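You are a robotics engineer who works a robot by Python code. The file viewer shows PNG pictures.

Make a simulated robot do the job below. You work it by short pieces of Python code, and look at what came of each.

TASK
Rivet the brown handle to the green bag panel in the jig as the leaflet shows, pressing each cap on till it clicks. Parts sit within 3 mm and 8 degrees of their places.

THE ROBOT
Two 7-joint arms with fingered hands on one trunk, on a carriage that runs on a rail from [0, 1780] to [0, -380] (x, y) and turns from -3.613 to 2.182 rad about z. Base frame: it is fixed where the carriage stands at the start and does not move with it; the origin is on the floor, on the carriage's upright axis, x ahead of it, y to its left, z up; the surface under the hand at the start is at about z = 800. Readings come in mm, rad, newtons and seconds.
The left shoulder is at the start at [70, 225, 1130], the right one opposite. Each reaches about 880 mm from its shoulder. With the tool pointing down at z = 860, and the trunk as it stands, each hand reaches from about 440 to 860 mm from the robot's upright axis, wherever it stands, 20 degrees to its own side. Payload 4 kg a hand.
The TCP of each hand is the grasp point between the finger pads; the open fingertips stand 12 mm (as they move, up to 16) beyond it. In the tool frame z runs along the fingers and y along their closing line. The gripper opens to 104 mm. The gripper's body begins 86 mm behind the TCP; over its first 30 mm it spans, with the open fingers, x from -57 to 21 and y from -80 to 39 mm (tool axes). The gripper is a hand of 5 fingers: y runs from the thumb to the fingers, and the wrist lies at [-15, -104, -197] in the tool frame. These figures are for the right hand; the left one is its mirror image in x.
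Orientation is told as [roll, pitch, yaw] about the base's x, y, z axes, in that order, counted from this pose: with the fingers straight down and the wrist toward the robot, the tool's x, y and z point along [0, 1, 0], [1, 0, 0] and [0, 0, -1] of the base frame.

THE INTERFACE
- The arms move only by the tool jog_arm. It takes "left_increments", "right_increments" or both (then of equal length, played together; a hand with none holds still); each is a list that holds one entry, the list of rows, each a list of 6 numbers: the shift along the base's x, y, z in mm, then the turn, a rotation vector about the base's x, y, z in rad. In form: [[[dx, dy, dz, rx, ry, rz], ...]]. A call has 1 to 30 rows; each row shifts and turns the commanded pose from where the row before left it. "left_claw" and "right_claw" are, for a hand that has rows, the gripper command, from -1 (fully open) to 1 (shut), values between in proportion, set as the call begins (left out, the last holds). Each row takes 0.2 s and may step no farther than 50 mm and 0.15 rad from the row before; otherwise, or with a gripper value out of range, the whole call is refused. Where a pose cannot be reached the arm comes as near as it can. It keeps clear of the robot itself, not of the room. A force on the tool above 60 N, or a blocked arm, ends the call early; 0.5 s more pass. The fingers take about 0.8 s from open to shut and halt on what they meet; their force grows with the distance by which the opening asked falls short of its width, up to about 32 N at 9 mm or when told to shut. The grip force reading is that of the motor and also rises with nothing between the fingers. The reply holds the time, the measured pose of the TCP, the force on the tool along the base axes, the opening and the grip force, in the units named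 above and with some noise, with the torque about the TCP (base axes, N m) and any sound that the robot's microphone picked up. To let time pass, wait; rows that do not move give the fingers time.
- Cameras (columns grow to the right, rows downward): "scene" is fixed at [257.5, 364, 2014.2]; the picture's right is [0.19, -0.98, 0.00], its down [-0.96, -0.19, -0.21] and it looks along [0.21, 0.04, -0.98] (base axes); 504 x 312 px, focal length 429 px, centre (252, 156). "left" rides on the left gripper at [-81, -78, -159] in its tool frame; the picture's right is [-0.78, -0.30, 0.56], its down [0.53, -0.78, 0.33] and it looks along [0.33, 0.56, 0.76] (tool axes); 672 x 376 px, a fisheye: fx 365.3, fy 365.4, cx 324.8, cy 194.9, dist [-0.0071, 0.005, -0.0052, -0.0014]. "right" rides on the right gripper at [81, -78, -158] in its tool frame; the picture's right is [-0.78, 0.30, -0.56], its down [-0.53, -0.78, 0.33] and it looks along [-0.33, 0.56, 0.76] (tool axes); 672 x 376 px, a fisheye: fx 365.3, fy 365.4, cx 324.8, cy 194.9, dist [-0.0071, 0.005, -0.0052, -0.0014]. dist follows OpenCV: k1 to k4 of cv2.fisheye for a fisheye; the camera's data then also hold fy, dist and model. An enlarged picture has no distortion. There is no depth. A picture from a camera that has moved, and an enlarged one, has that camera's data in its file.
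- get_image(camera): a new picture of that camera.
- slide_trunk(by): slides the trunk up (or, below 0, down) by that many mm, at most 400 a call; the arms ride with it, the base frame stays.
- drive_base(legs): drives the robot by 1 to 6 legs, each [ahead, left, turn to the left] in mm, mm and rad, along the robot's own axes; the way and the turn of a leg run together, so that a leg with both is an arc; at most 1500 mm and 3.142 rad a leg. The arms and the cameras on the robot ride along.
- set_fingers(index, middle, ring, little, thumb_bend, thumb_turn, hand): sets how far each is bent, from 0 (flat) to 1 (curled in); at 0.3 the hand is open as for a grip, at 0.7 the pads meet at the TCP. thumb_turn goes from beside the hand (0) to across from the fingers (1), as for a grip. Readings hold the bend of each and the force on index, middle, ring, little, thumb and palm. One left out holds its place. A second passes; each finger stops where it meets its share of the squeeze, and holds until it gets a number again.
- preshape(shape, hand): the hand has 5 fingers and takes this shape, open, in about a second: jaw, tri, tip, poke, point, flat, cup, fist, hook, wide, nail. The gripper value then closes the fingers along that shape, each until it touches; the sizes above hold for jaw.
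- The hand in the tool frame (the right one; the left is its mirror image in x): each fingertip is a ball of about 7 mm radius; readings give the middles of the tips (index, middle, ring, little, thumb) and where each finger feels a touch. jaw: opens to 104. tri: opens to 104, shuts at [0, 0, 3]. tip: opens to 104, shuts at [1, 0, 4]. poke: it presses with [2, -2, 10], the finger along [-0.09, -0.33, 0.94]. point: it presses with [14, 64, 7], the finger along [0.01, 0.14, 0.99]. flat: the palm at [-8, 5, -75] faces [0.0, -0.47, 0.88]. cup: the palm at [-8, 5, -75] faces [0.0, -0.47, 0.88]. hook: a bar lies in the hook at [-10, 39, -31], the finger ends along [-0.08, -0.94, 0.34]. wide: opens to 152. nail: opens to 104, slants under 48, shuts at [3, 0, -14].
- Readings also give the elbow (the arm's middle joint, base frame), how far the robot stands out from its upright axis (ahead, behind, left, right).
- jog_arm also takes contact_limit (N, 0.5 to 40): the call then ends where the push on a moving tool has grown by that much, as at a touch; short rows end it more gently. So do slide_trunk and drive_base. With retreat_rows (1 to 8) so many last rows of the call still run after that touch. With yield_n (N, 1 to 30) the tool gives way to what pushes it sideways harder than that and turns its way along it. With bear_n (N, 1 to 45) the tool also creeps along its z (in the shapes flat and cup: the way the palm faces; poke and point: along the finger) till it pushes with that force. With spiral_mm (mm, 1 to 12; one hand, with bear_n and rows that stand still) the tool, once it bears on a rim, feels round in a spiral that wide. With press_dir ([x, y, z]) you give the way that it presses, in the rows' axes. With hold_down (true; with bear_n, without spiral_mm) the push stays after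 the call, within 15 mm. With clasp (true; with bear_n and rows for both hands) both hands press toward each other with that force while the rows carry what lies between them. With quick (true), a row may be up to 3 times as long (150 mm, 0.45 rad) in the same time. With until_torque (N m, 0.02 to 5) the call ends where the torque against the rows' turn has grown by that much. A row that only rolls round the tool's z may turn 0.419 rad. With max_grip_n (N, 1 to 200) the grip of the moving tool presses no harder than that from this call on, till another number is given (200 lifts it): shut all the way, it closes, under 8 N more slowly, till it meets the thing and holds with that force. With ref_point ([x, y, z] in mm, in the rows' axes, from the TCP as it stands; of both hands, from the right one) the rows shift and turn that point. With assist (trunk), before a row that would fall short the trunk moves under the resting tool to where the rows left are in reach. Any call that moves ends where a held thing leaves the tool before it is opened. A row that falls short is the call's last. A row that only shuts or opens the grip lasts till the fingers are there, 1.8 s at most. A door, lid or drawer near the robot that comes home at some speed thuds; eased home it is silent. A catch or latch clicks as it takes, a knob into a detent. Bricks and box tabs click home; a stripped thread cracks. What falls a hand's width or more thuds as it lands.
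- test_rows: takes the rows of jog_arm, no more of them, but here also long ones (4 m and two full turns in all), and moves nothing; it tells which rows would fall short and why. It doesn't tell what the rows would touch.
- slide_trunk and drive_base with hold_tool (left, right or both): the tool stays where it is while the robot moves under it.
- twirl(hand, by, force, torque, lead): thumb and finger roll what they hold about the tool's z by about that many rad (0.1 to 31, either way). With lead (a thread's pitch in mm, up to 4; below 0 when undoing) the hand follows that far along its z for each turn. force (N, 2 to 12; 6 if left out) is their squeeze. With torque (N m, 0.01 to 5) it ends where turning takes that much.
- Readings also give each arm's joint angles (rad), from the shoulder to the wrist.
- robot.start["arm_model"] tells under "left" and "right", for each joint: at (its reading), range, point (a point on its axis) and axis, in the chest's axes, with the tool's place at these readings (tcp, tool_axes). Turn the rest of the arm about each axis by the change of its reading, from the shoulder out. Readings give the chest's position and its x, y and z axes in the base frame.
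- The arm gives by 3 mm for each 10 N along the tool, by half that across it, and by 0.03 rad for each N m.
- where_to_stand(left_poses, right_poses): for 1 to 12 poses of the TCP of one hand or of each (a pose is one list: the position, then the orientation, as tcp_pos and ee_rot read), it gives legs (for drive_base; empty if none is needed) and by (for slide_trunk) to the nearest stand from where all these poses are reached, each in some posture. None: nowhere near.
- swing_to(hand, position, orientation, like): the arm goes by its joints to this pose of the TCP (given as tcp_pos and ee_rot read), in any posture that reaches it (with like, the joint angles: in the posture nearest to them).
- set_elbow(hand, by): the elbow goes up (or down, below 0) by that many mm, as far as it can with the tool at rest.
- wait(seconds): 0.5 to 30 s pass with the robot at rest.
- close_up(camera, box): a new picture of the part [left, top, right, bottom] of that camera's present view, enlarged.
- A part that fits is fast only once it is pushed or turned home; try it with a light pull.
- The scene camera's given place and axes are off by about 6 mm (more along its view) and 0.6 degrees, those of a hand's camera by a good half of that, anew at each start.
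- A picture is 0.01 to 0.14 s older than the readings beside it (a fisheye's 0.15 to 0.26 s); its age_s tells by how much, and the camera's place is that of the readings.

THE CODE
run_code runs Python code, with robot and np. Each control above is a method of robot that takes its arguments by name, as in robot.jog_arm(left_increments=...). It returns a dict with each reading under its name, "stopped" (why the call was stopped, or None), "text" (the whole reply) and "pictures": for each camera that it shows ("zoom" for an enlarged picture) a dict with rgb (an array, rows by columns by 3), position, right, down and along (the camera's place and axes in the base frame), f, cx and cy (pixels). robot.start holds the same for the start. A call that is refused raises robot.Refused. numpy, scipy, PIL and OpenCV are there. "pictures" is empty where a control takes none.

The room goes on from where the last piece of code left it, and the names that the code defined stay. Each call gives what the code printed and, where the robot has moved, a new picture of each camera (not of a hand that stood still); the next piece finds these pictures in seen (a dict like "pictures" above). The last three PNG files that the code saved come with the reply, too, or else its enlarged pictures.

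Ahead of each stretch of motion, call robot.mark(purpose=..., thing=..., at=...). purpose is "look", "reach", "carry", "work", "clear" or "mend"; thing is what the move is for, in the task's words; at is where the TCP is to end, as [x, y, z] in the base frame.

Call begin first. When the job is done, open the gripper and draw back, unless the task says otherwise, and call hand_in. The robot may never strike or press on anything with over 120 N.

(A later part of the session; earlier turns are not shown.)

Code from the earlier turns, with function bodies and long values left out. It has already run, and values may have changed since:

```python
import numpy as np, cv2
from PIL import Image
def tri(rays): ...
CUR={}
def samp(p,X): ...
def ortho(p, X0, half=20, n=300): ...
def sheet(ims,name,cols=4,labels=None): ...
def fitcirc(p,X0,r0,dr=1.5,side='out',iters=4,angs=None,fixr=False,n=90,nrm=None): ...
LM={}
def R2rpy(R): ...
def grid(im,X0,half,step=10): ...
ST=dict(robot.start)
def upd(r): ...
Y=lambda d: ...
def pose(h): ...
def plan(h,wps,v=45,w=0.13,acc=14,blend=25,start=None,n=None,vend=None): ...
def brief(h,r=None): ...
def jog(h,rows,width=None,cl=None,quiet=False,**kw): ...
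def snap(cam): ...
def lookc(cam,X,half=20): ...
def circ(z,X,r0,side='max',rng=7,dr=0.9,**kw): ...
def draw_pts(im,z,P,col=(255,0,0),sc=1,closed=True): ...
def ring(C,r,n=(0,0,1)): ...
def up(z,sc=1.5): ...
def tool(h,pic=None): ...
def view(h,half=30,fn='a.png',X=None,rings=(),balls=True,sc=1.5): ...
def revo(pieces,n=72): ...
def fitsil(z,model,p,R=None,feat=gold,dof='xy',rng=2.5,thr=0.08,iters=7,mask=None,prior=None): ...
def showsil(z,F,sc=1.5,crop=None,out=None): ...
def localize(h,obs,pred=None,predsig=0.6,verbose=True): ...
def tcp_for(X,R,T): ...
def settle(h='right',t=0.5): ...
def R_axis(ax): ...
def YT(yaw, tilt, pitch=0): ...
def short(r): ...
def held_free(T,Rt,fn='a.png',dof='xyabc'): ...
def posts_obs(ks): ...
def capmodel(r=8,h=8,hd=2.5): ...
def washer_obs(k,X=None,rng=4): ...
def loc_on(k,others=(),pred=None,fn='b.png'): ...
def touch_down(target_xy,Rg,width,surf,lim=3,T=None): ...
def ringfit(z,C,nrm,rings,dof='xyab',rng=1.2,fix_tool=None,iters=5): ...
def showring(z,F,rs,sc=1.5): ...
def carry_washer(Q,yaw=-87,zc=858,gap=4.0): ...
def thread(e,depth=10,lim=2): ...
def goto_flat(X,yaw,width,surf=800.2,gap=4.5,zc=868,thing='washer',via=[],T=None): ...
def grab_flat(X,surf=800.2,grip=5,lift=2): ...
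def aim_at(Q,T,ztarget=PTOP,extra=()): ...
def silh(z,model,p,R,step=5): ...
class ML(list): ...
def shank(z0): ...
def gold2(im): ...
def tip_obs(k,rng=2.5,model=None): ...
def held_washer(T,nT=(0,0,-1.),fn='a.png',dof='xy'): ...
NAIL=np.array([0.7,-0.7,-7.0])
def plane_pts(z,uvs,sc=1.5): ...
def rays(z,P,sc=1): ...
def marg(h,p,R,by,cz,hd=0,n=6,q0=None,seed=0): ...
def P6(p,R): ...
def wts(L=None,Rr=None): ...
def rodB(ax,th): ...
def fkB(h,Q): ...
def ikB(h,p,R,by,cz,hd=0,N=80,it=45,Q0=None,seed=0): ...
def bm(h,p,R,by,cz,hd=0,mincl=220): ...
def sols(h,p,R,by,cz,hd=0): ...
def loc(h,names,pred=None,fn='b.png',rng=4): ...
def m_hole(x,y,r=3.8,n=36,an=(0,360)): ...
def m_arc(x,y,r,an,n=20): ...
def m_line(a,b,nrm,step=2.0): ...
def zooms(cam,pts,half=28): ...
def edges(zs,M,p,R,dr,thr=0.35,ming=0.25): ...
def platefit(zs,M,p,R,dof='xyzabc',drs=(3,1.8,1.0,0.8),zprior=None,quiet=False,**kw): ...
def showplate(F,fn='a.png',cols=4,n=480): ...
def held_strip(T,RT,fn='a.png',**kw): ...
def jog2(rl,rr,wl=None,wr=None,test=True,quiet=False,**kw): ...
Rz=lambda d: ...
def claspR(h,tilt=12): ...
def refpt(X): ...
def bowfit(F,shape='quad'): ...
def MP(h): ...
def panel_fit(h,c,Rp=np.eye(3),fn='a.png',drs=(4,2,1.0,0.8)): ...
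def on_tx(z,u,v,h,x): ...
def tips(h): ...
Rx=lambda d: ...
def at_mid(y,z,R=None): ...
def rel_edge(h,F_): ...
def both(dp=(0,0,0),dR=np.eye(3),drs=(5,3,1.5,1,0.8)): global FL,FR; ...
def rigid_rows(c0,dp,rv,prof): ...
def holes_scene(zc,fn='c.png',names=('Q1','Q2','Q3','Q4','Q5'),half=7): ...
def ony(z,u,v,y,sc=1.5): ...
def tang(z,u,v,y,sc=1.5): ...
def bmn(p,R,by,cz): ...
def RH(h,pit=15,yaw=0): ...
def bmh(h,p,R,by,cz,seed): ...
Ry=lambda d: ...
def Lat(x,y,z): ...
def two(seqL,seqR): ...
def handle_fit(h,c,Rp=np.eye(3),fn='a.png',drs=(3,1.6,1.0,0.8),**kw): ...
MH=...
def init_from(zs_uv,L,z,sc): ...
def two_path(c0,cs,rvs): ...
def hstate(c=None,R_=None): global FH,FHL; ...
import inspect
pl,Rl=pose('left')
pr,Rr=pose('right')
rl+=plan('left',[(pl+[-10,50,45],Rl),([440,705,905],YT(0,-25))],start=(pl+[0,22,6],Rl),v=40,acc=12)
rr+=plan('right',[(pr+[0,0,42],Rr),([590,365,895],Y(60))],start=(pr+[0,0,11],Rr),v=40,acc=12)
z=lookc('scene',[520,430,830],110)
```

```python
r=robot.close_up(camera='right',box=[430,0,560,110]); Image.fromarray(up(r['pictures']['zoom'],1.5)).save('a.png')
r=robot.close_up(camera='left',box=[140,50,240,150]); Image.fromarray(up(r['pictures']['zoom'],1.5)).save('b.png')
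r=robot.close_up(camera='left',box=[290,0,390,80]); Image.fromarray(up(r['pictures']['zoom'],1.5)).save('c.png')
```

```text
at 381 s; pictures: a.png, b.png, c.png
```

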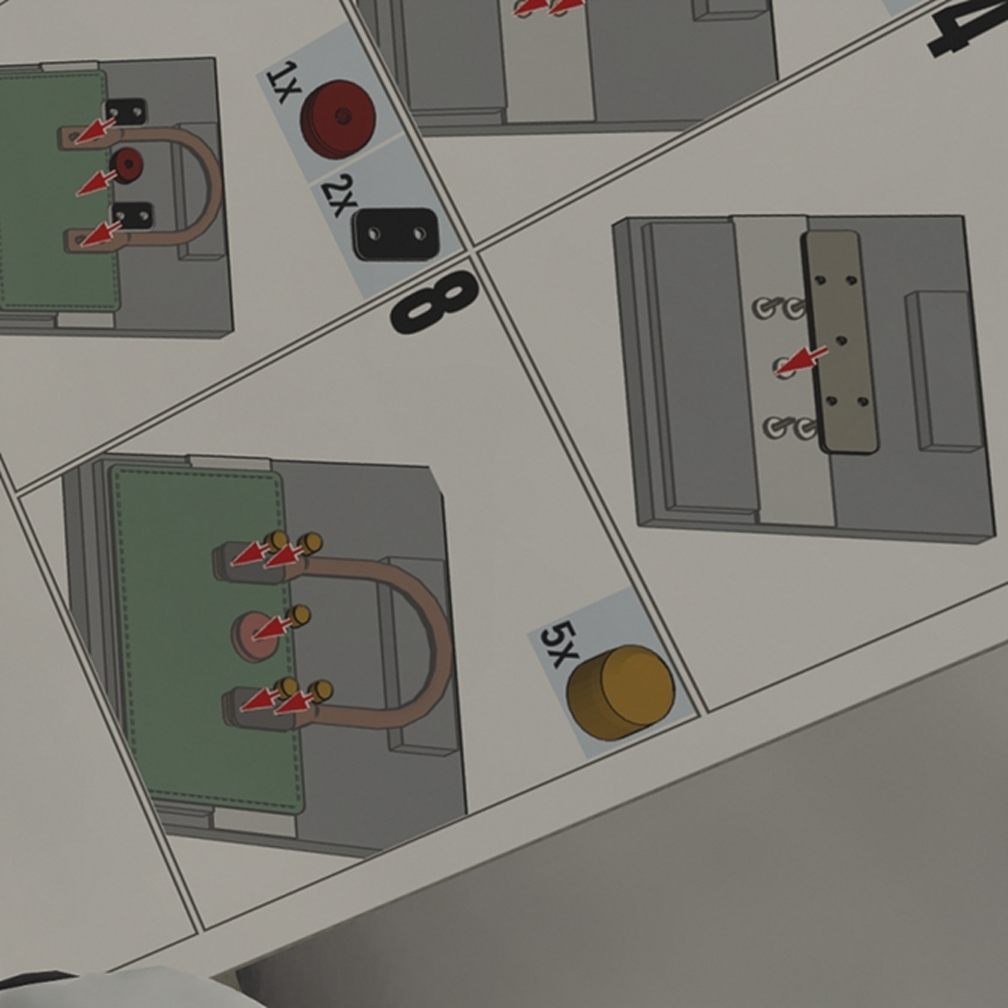

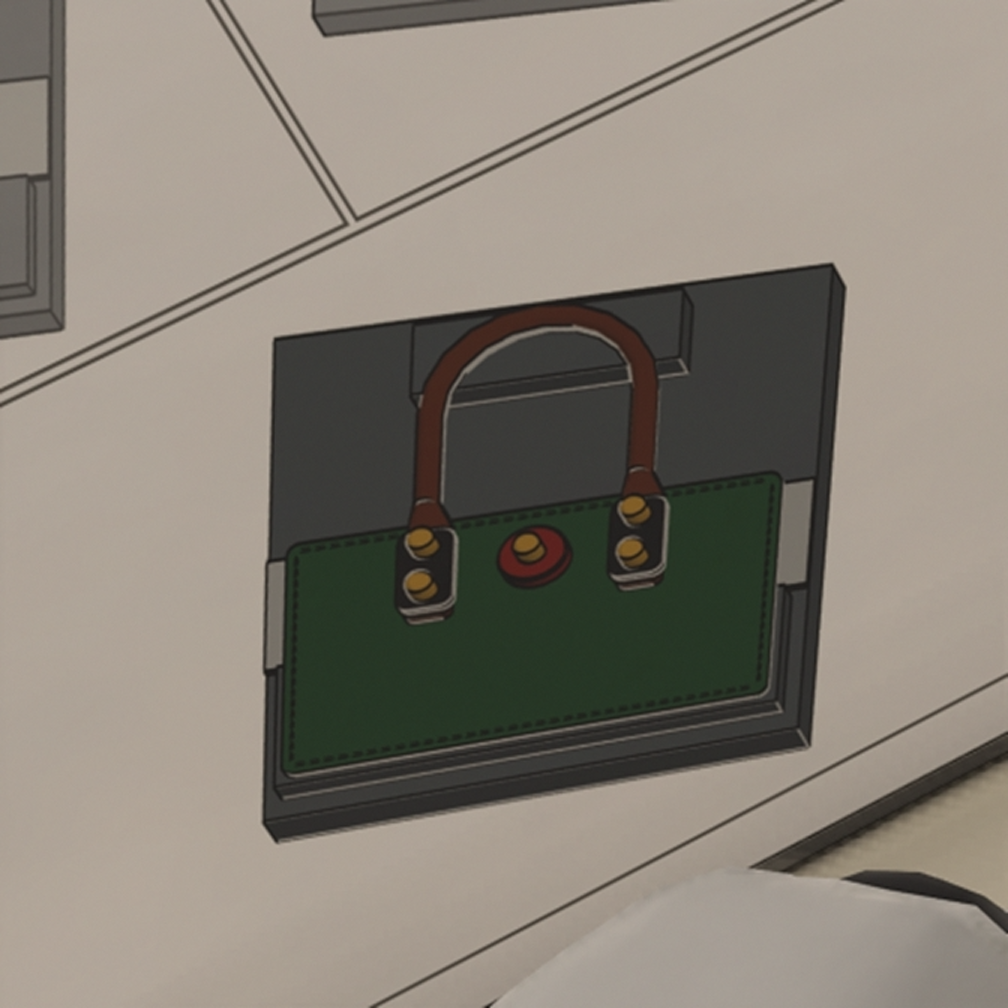

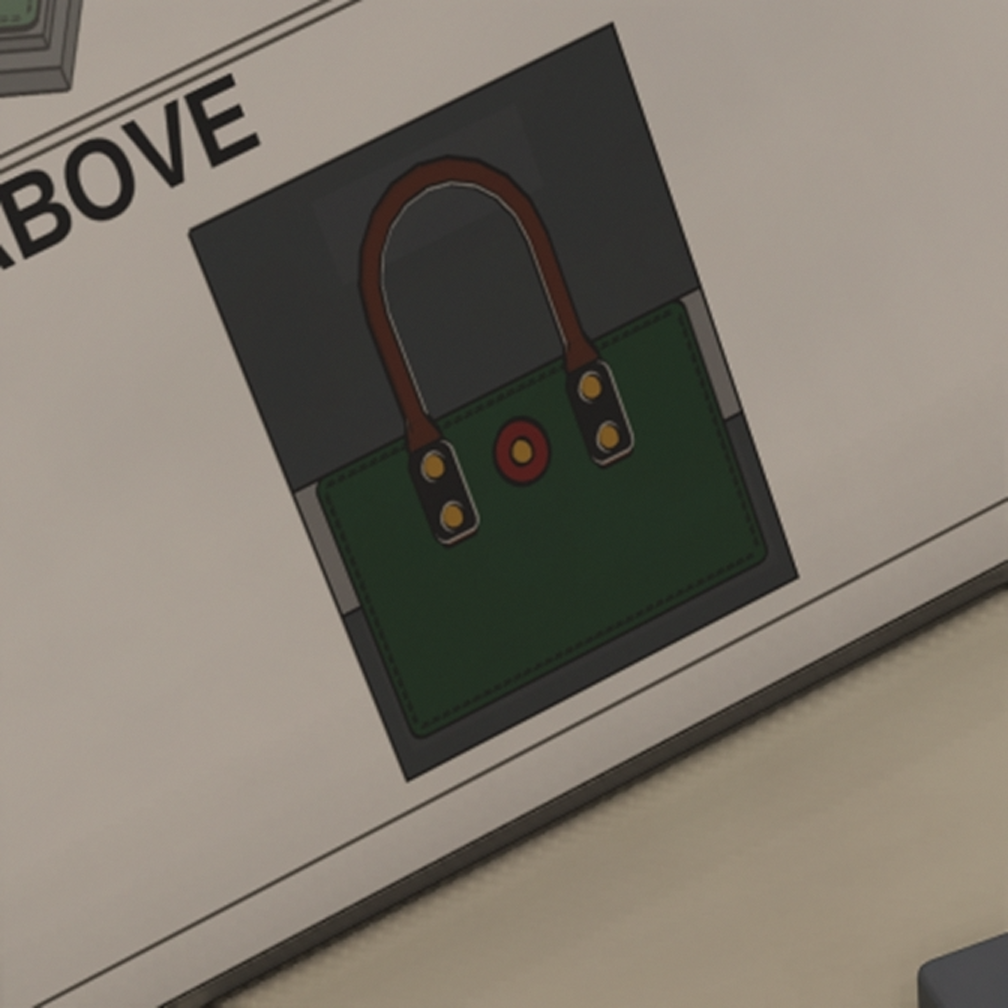

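```python
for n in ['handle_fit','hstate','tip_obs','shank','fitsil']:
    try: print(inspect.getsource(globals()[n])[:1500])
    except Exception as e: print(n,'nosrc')
TIP={'Q1':np.array([475.7,489.6,840.4]),'Q2':np.array([443.7,490.0,840.4]),'Q3':np.array([459.0,429.7,840.4]),'Q4':np.array([474.6,369.7,840.4]),'Q5':np.array([442.7,370.1,840.4])}
def tipspot(cam,X,half=6,z=None):
    z=z or lookc(cam,X,20); o=ortho(z,X,half,240).astype(np.float32); s=cv2.GaussianBlur(o[...,0]+o[...,1],(0,0),2)
    v,u=np.unravel_index(cv2.GaussianBlur(s,(0,0),12).argmax(),s.shape)
    m=(s>0.5*(s[v,u]+np.percentile(s,85))).astype(np.uint8); n,lab=cv2.connectedComponents(m); m=lab==lab[v,u]
    vv,uu=np.nonzero(m); k=2*half/240; P=np.array([X[0]+half-(vv.mean()+.5)*k,X[1]+half-(uu.mean()+.5)*k,X[2]])
    im=o.astype(np.uint8).copy(); cv2.drawContours(im,cv2.findContours(m.astype(np.uint8),cv2.RETR_EXTERNAL,cv2.CHAIN_APPROX_NONE)[0],-1,(255,0,0),1)
    return z,P,np.sqrt(m.sum()/np.pi)*k,im
ims=[]
for cam in('scene','right','left'):
    for k in TIP:
        z,P,r_,im=tipspot(cam,TIP[k]); ims.append(im); print(cam,k,P-TIP[k],round(r_,2))
sheet(ims,'a.png',5)
```

```text
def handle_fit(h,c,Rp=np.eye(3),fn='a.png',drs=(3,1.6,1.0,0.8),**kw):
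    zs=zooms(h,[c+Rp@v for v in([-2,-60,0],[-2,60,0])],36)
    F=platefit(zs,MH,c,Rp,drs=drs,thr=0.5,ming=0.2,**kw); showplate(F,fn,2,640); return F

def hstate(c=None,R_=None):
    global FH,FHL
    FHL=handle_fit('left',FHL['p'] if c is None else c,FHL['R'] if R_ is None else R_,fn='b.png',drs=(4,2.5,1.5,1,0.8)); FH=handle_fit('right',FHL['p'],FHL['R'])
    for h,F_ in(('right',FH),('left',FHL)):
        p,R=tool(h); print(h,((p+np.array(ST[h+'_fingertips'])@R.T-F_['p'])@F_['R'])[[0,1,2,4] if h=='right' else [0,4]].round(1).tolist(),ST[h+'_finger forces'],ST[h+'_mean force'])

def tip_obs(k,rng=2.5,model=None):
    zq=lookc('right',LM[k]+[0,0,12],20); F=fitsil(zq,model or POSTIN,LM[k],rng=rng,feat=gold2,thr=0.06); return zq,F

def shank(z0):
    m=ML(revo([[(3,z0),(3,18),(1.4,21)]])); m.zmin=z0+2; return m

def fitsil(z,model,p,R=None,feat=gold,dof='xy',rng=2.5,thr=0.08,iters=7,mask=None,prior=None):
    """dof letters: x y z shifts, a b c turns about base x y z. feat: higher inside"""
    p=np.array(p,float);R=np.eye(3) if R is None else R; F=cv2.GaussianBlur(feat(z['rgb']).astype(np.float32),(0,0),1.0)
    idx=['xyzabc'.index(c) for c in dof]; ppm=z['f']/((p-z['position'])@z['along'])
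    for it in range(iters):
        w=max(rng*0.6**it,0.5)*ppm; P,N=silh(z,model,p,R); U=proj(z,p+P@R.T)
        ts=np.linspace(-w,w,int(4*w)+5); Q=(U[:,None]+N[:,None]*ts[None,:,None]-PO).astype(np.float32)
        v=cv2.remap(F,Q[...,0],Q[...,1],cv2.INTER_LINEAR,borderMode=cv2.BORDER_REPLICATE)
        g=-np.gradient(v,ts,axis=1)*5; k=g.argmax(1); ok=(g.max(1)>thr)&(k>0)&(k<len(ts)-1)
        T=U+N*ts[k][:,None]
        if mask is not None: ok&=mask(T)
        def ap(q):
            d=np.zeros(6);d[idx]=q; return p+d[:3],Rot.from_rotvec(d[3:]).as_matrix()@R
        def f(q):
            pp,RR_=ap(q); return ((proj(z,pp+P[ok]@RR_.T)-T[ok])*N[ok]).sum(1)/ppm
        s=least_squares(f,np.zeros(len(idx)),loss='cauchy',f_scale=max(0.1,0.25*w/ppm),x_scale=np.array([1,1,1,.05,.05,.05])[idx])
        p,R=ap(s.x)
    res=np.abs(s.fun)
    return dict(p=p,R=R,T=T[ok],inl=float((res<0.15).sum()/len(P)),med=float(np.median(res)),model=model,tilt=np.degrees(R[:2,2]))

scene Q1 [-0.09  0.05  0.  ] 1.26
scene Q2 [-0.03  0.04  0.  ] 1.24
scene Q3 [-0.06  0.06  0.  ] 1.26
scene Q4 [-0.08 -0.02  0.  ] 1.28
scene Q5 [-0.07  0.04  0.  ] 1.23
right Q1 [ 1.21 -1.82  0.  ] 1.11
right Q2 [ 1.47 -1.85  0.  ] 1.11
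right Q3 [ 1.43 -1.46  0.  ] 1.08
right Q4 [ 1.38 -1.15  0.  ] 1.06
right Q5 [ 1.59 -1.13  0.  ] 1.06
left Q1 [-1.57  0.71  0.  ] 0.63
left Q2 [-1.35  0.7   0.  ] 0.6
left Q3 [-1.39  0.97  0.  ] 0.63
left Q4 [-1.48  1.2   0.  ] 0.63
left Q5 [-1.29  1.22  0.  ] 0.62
at 381 s; pictures: a.png
```

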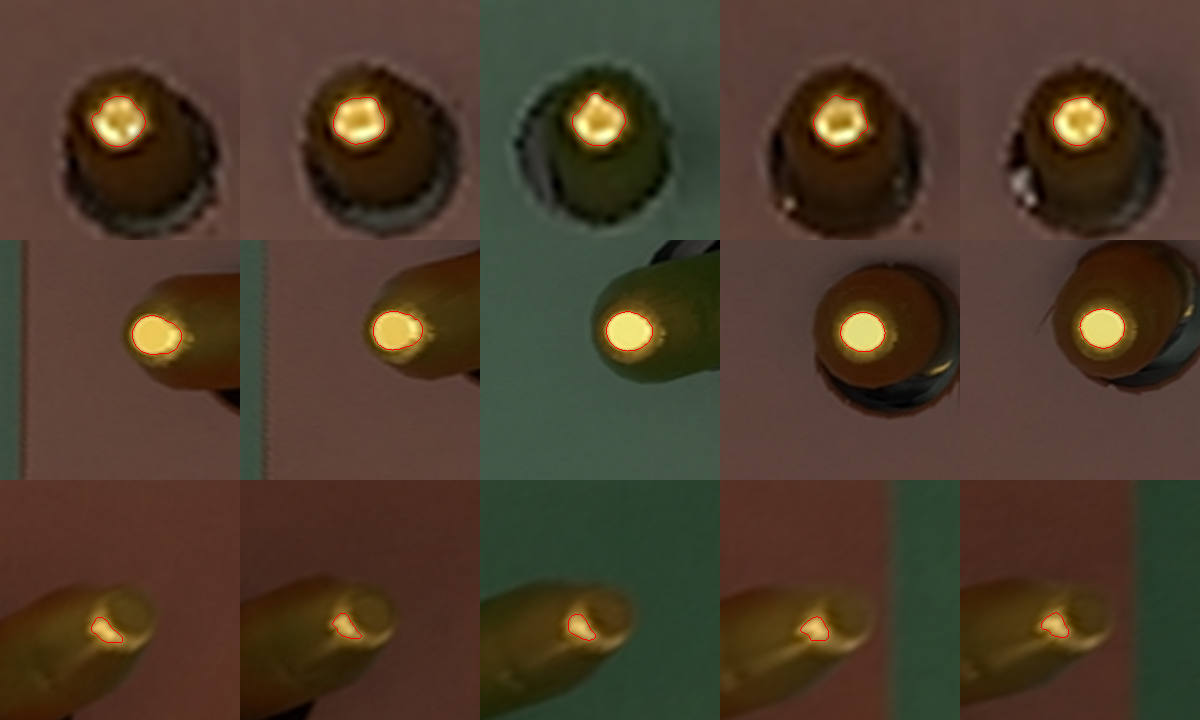

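```python
def locT(h,names=('Q1','Q2','Q3','Q4','Q5'),pred=None,half=6,fn=None,extra=()):
    obs=[];ims=[]
    for k in names:
        z,P,r_,im=tipspot(h,TIP[k],half); ims.append(im)
        if 0.8<r_<1.4: obs.append((z,P,TIP[k],0.1))
        else: print('skip',k,r_)
    if fn: sheet(ims,fn,5)
    return localize(h,obs+list(extra),pred)
locT('right')
FH=handle_fit('right',np.array([459.5,429.8,831.1]),Rz(-0.5))
ims=[]
for k,X,half in(('disc',[777,71,805],35),('pl1',[595,-45,818],50),('pl2',[402,-85,803],50),('C1',[760,355,809],16),('C2',[459.4,127.6,817],16),('C3',[293,252,809],16),('C4',[461,-112,809],16),('C5',[514.8,-30.2,809],16)):
    z=lookc('scene',X,half); ims.append(grid(ortho(z,X,half,400),X,half,10))
sheet(ims,'b.png',4)
```

```text
loc [587.79 365.52 895.09] [   4.28    0.05 1044.46] corr [-1.37  0.77  1.04] sd [0.27 0.24 0.27] res [0.03, 0.04, 0.02, 0.04, 0.03] 
fit [458.44 429.55 832.56] deg [ 0.07 -0.35 -0.47] inl 0.65 n 234 sd [0.03 0.04 0.13 0.09 0.13 0.03]
at 381 s; pictures: a.png, b.png
```

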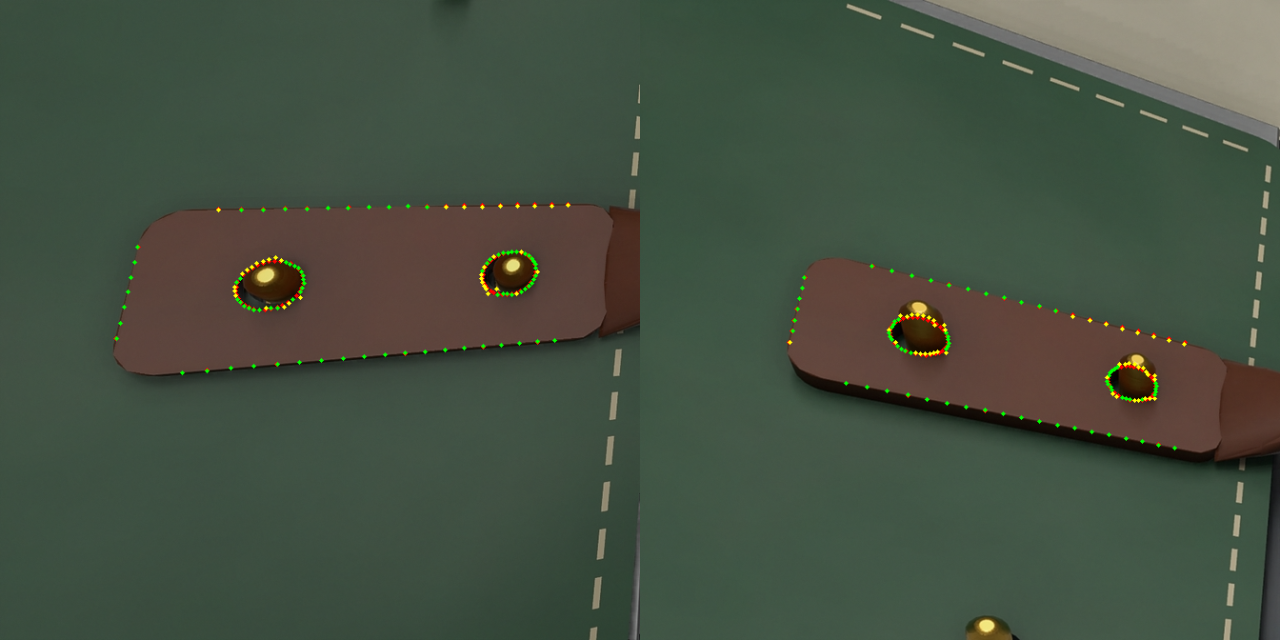

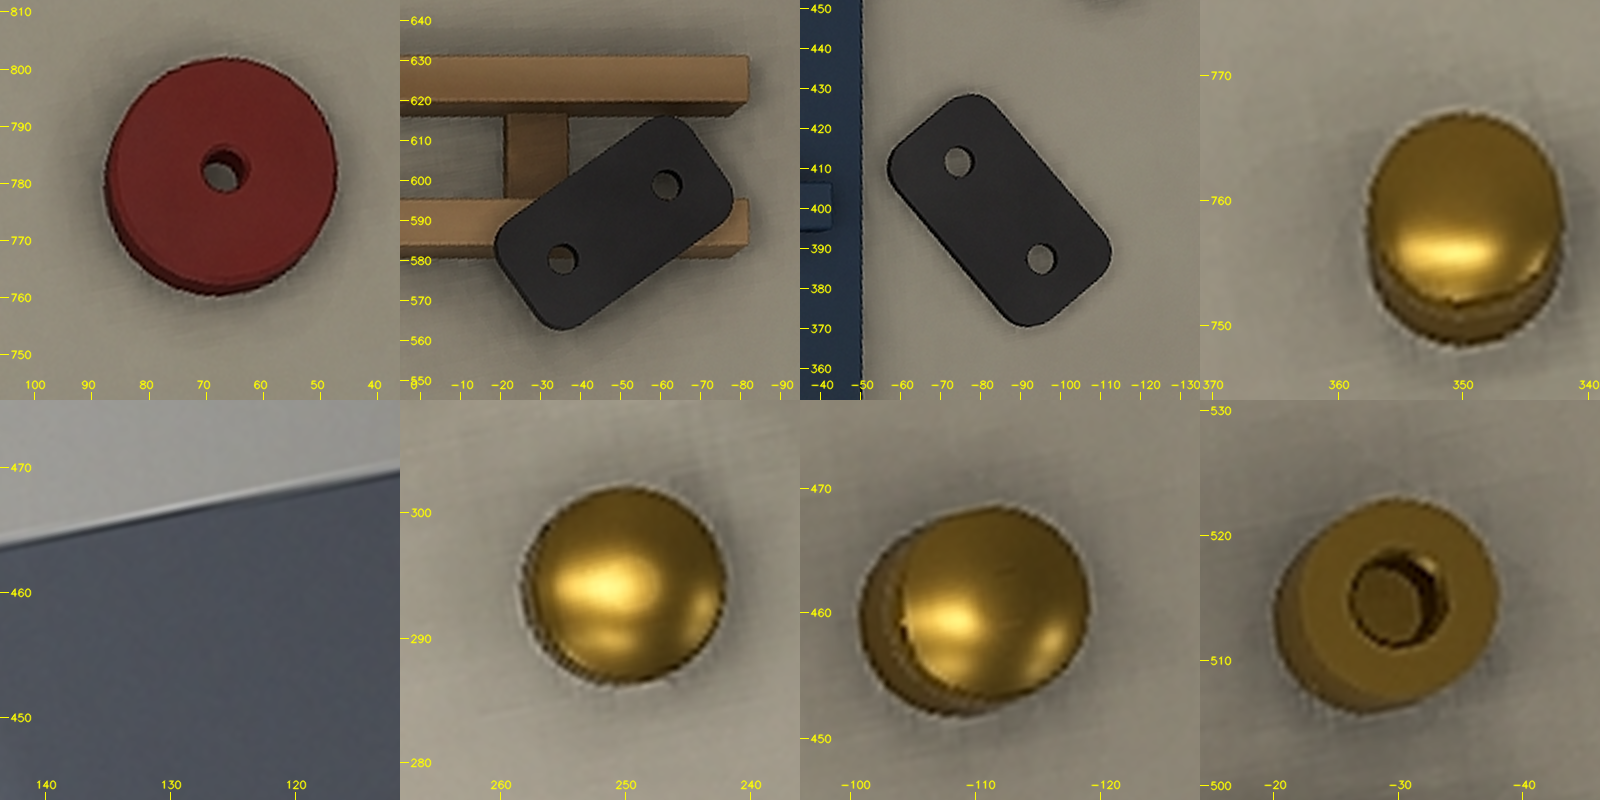

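```python
view('left',half=20,fn='a.png',X=[445,495,830],balls=False)
view('right',half=20,fn='b.png',X=[445,485,830],balls=False)
zq=lookc('right',[459,429.7,830],20); F=fitcirc(zq,[459,430.6,828.1],3.8,dr=1.0,side='out',angs=(30,200),n=40); print(F['c'],F['r'],F['inl'])
```

```text
[458.2  433.26 828.1 ] 3.236257914929597 0.6
at 381 s; pictures: a.png, b.png
```

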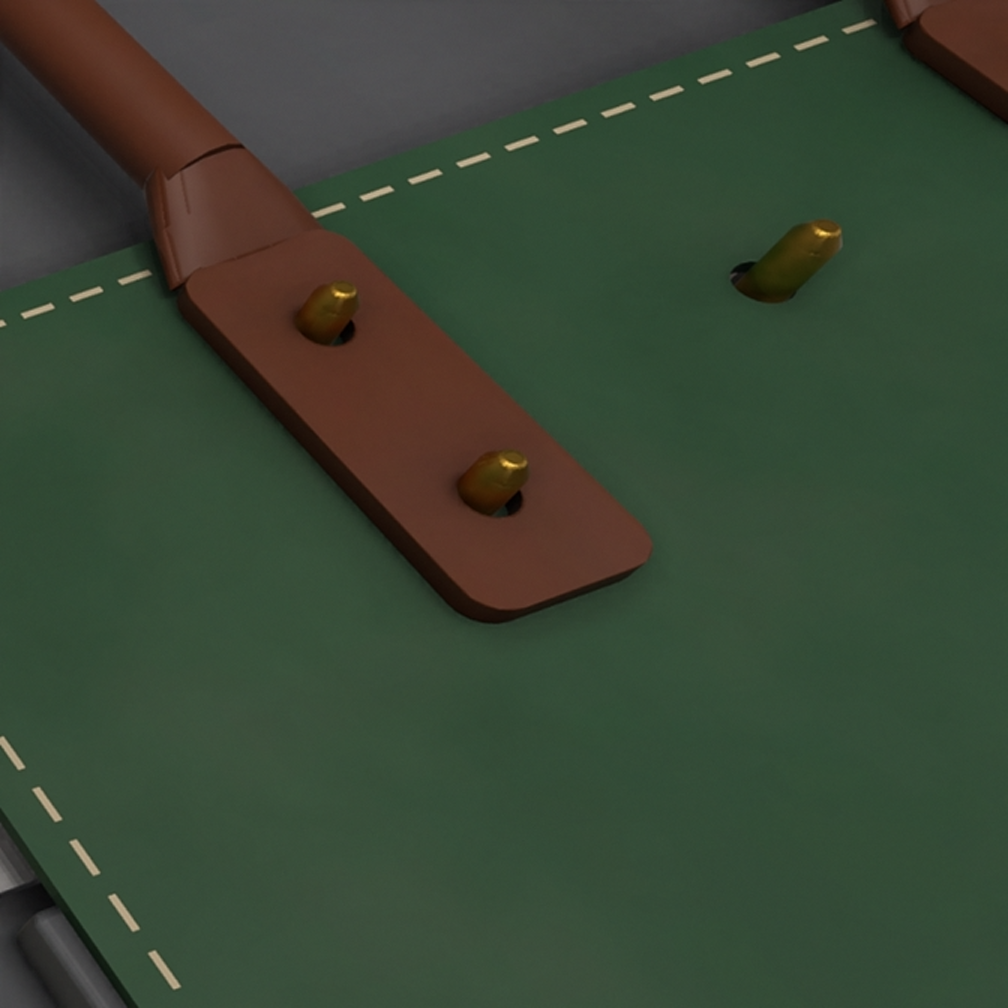

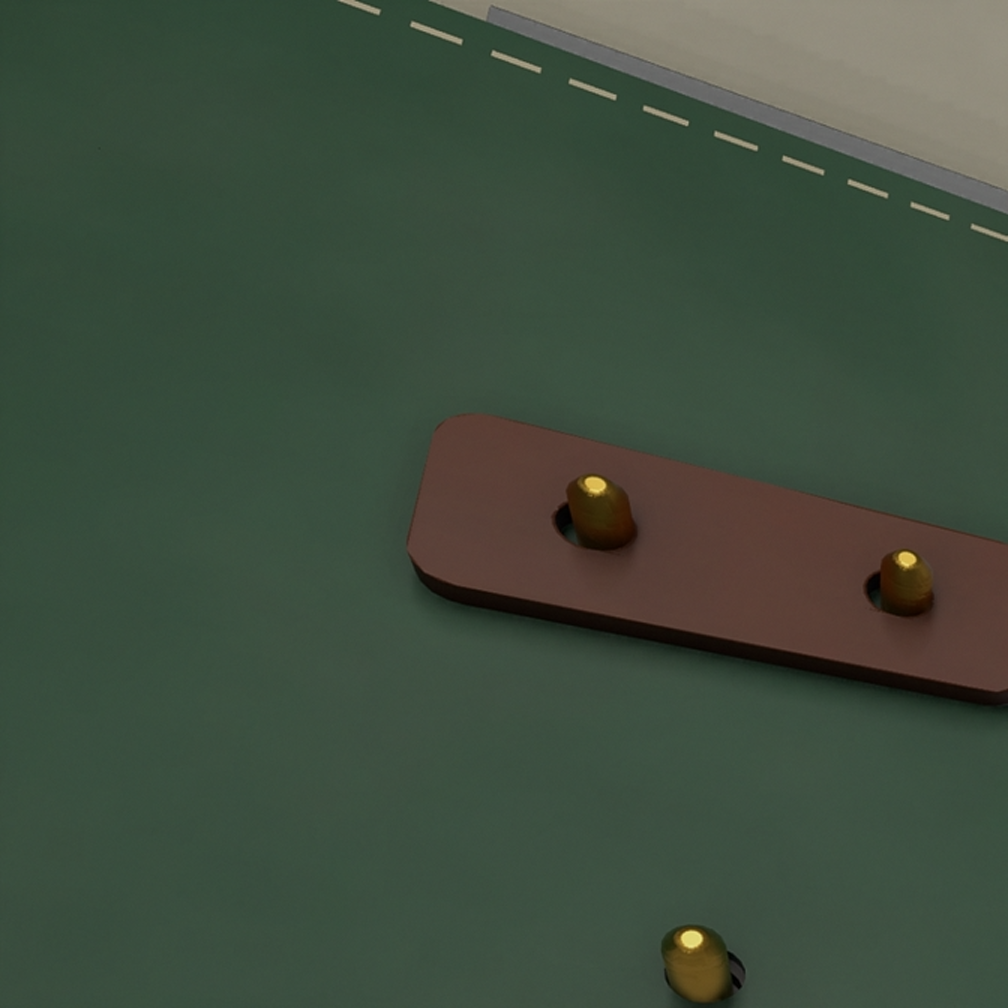

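```python
# left camera localised on the flat post tips (circle fit)
obs=[];ims=[]
for k in TIP:
    z=lookc('left',TIP[k],20); F=fitcirc(z,TIP[k]+[0.5,-0.5,0],1.2,dr=0.5,side='max',iters=3,n=40); obs.append((z,F['c'],TIP[k],0.15)); print(k,F['c']-TIP[k],F['r'],F['inl'])
localize('left',obs)
FHL=handle_fit('left',FH['p'],FH['R'],fn='b.png',drs=(1.5,1,0.8))
# stereo on stitch dashes beside the tabs
def dashes(cam,X,half=22):
    z=lookc(cam,X,30); o=ortho(z,X,half,440); g=o.astype(float); m=((g[...,0]>110)&(g[...,1]>110)).astype(np.uint8)
    n,lab,st,ce=cv2.connectedComponentsWithStats(m); k=2*half/440
    return z,o,[np.array([X[0]+half-(c[1]+.5)*k,X[1]+half-(c[0]+.5)*k,X[2]]) for c,s in zip(ce[1:],st[1:]) if s[4]>250 and s[0]>1 and s[0]+s[2]<439]
X=np.array([497,440,828.1]); zl,ol,dl=dashes('left',X); zr,or_,dr_=dashes('right',X); sheet([ol,or_],'c.png',2)
for a in dl:
    b=min(dr_,key=lambda q:np.linalg.norm(q-a)); u=lambda v:v/np.linalg.norm(v)
    print(tri([(zl['position'],u(a-zl['position'])),(zr['position'],u(b-zr['position']))]))
```

```text
Q1 [-0.4 -0.3  0. ] 1.2865740674453836 0.7
Q2 [-0.68 -0.43  0.  ] 1.0059038800128381 0.575
Q3 [-0.62 -0.4   0.  ] 1.2042725377483545 0.75
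Q4 [ 0.13 -0.84  0.  ] 1.9442193193564121 0.625
Q5 [-0.6  -0.31  0.  ] 1.2288607667223927 0.85
loc [438.81 703.99 903.1 ] [-434.06    1.18    0.73] corr [ 0.83 -0.01 -0.13] sd [0.41 0.38 0.48] res [0.09, 0.18, 0.16, 0.44, 0.23] 
fit [458.09 429.84 832.62] deg [ 0.31  0.02 -0.51] inl 0.62 n 234 sd [0.09 0.26 0.26 0.06 0.06 0.02]
(array([494.15, 455.44, 828.17]), [0.31, 0.31])
(array([493.99, 447.39, 828.1 ]), [0.31, 0.31])
(array([493.82, 439.44, 828.1 ]), [0.31, 0.31])
(array([493.66, 431.44, 828.04]), [0.3, 0.3])
(array([493.49, 423.42, 828.02]), [0.3, 0.3])
at 381 s; pictures: b.png, c.png
```

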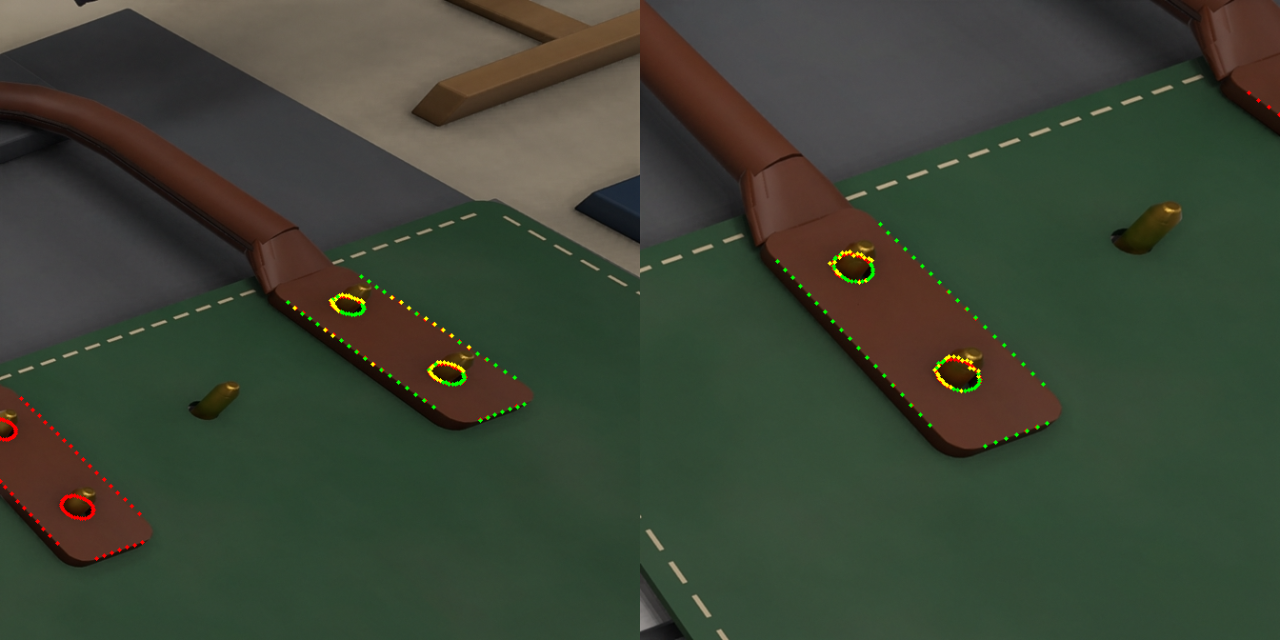

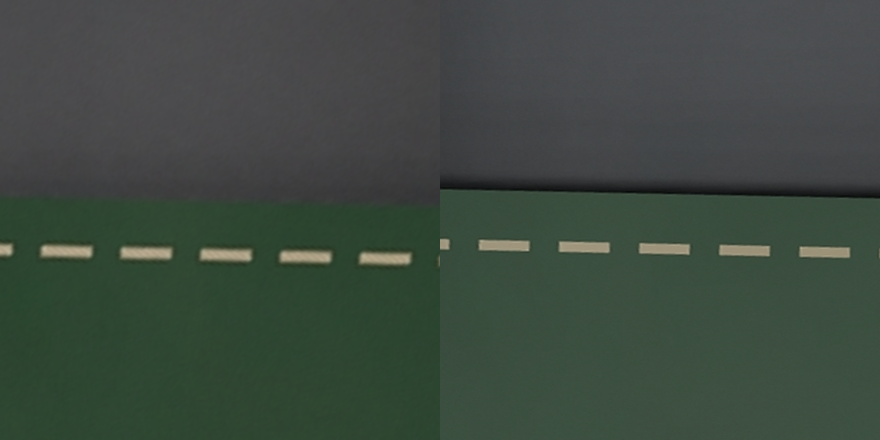

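```python
def side(cam,F,yl,x0=-30,x1=35,z0=-8,z1=3,s=16):
    z=lookc(cam,F['p']+F['R']@[0,yl,0],30)
    a,b=np.meshgrid(np.arange(x0,x1,1/s),np.arange(z1,z0,-1/s)); X=F['p']+np.stack([a,np.full_like(a,yl),b],-1)@F['R'].T
    im=np.clip(samp(z,X).astype(float)*2,0,255).astype(np.uint8).copy()
    for zz in range(z0+1,z1): v=int((z1-zz)*s); cv2.line(im,(0,v),(30,v),(255,255,0),1); cv2.putText(im,str(zz),(32,v+4),0,0.4,(255,255,0),1)
    return im
print(MH[:, :2].min(0),MH[:, :2].max(0))
sheet([side('left',FHL,73),side('left',FHL,-47),side('right',FH,47)],'a.png',1)
```

```text
[-32.   -72.97] [24.   72.97]
at 381 s; pictures: a.png
```

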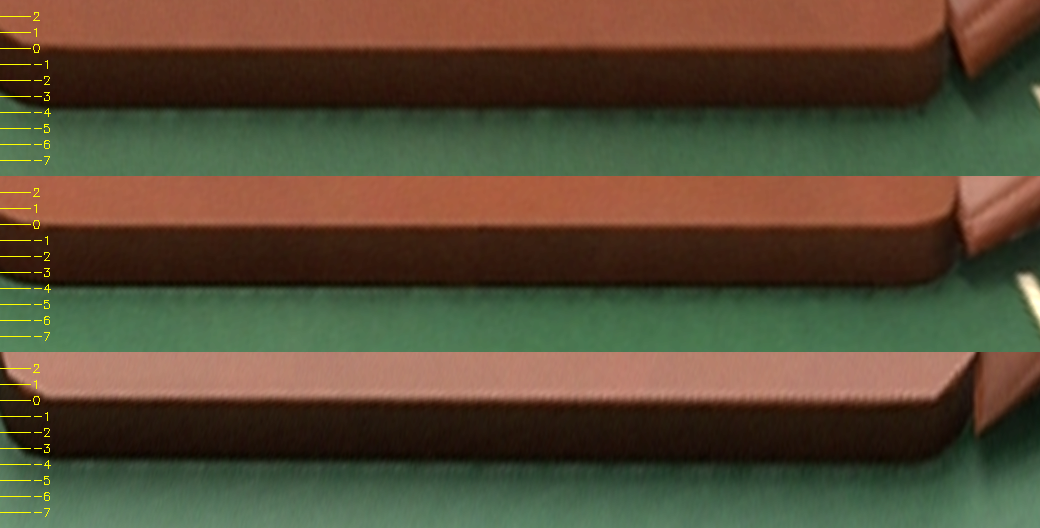

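```python
print(ST['robot x, y, heading'],ST['chest position'])
LM['D']=np.array([782.1,66.5,806.])
robot.mark(purpose='reach',thing='red disc',at=[782,66,812])
r=upd(robot.drive_base(legs=[[0,-284,0]],hold_tool='left')); brief('left');brief('right',r); print(ST['robot x, y, heading'],ST['chest position'])
r=upd(robot.preshape(shape='nail',hand='right')); brief('right',r)
snap('right')
g=tcp_for([782.1,66.5,800.2+14],Y(0),NAIL); print(g)
p,R=pose('right')
rows=plan('right',[(np.r_[g[:2],872],Y(0)),(g,Y(0))],v=46,acc=11,blend=26)
print(len(rows),short(robot.test_rows(right_increments=[rows])))
```

```text
[0.9, 679.9, 0.001] [0.5, 678.5, 1193.2]
left t 387.7 p [439.2, 707.5, 902.2] rpy [-0.435, -0.001, 0.005] F [-0.2, 0.4, 0.0] w 50.5 g 0.0 ff [0.0, 0.0, 0.0, 0.1, 0.0, 0.0] idx [ 0.3 32.2  3.8] th [ -0.1 -32.9   3.1] stop None
right t 387.7 p [590.1, 82.7, 896.1] rpy [0.005, 0.0, 1.045] F [-0.2, 0.3, 0.1] w 30.6 g 0.0 ff [0.0, 0.0, 0.0, 0.1, 0.0, 0.0] idx [ 6.  23.   3.8] th [  0.2 -23.4   2.9] stop None
[-1.7, 400.7, -0.001] [-0.7, 396.6, 1193.2]
right t 388.6 p [590.1, 82.5, 896.0] rpy [0.005, 0.0, 1.045] F [-0.3, -0.7, 0.3] w 100.8 g 0.0 ff [0.0, 0.0, 0.0, 0.0, 0.0, 0.1] idx [-0.3 56.6  3.2] th [ -0.2 -58.6   1.8] stop None
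[782.8  65.8 807.2]
14 every row is in reach
at 389 s; pictures: scene, right
```

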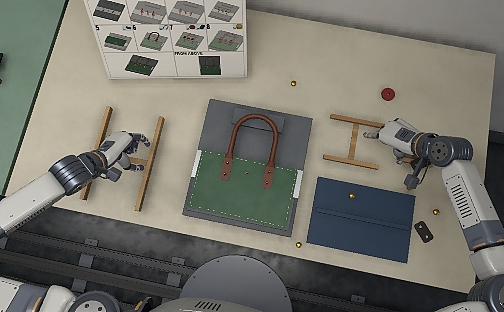

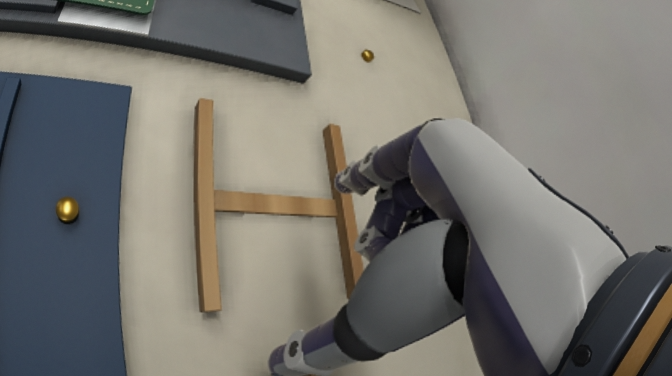

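```python
zC2a=lookc('right',[459.4,127.6,813],20); zC1a=lookc('right',[759.3,349.7,805],20)
robot.mark(purpose='reach',thing='red disc',at=[782.8,65.8,794])
r=jog('right',rows,width=46.5,max_grip_n=200); settle(); brief('right'); p,R=tool('right'); print(p,np.degrees(R2rpy(R)))
z=view('right',half=45,fn='a.png',X=LM['D'])
F=circ(z,LM['D'],4.0,rng=6); print(F['c'],F['r'],F['inl'])
F2=fitcirc(z,F['c'],20,dr=1.2,side='in',angs=(200,330)); print(F2['c'],F2['r'],F2['inl'])
Image.fromarray(up(zC2a,1)).save('b.png')
```

```text
right t 391.8 p [783.0, 66.3, 805.9] rpy [0.006, -0.003, 0.0] F [-0.2, 0.5, 0.2] w 47.7 g 0.0 ff [0.0, 0.0, 0.1, 0.1, 0.0, 0.0] idx [  0.5  29.7 -13.7] th [  1.3 -31.3 -14.2] stop None
   > right joints allow a turn about the tool's z of: [0.0, 0.0]
right t 392.3 p [783.0, 66.5, 805.9] rpy [0.004, -0.003, 0.0] F [0.3, -0.7, -0.2] w 47.7 g 0.2 ff [0.1, 0.0, 0.0, 0.1, 0.1, 0.0] idx [  0.5  29.7 -13.7] th [  1.3 -31.3 -14.2] stop None
[781.35  65.8  805.47] [ 0.14 -0.05  0.01]
[781.63  65.81 806.  ] 3.557361514884432 0.8555555555555555
[782.2   64.93 806.  ] 18.485404298020825 0.8111111111111111
at 392 s; pictures: scene, right, a.png, b.png
```

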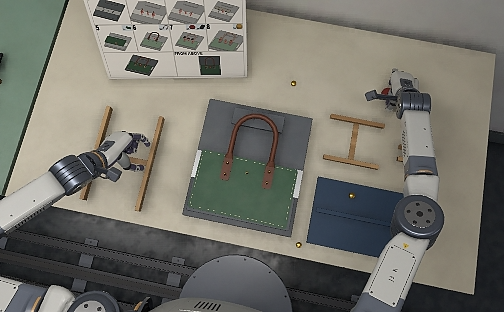

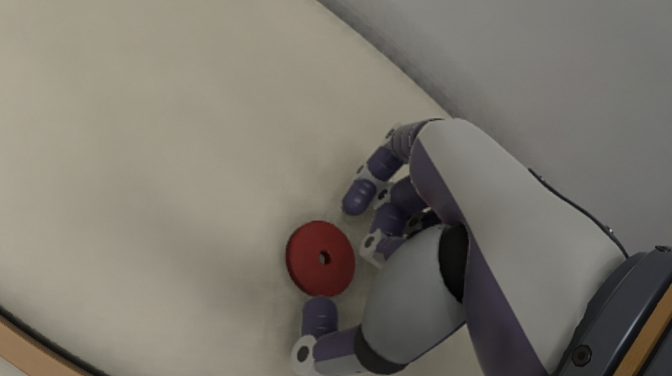

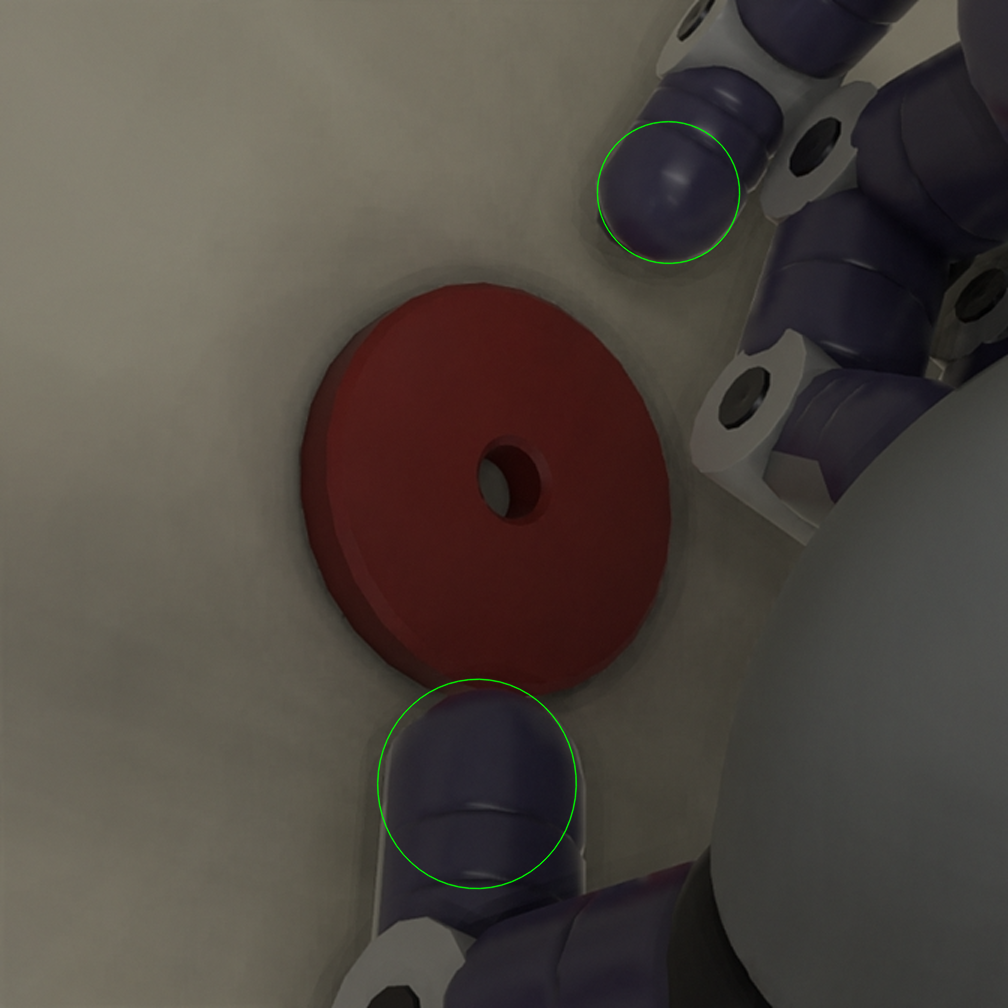

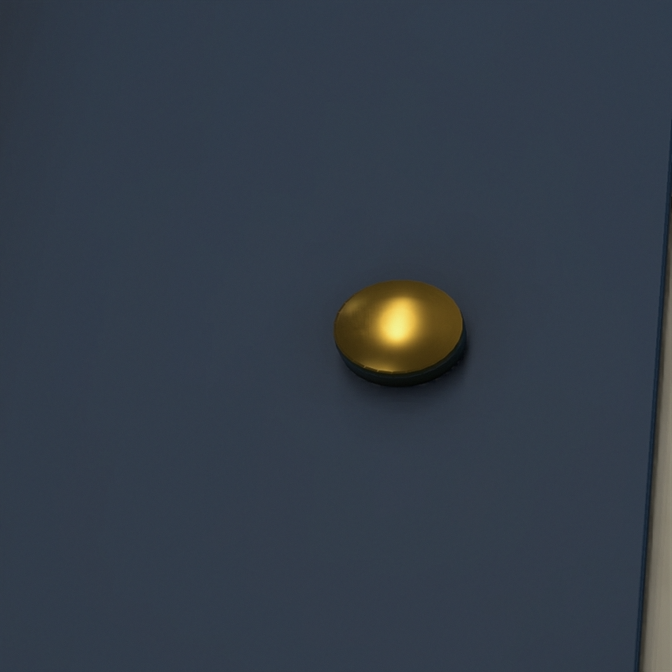

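```python
red=lambda im:(im[...,0].astype(np.float32)-im[...,1])/(im[...,0].astype(np.float32)+im[...,1]+15)*1.5
DISC=revo([[(19,0),(20,1),(20,5),(19,6)]])
zD=lookc('right',LM['D'],28)
for dof in('xy','xyz'):
    F=fitsil(zD,DISC,[781.6,65.8,800.0],feat=red,dof=dof,rng=2.5); print(F['p'],F['inl'],F['med'])
F=fitsil(zD,DISC,[781.6,65.8,800.0],feat=red,dof='xy',rng=2.5)
im=showsil(zD,F); 
for r_,h_ in((4.4,6),(3.6,5.2),(3.6,0.8),(19,6)): draw_pts(im,zD,ring(F['p']+[0,0,h_],r_),sc=1.5)
Image.fromarray(im).save('a.png')
p,R=tool('right'); print('nail',p+R@np.array(NAIL),tips('right'))
```

```text
[781.73  65.7  800.  ] 0.7545787545787546 0.07877266785345834
[781.64  65.8  800.22] 0.7545787545787546 0.07559106943365838
nail [780.64  66.48 812.47] [[811.03  66.27 819.19]
 [750.03  67.06 819.65]]
at 392 s; pictures: a.png
```

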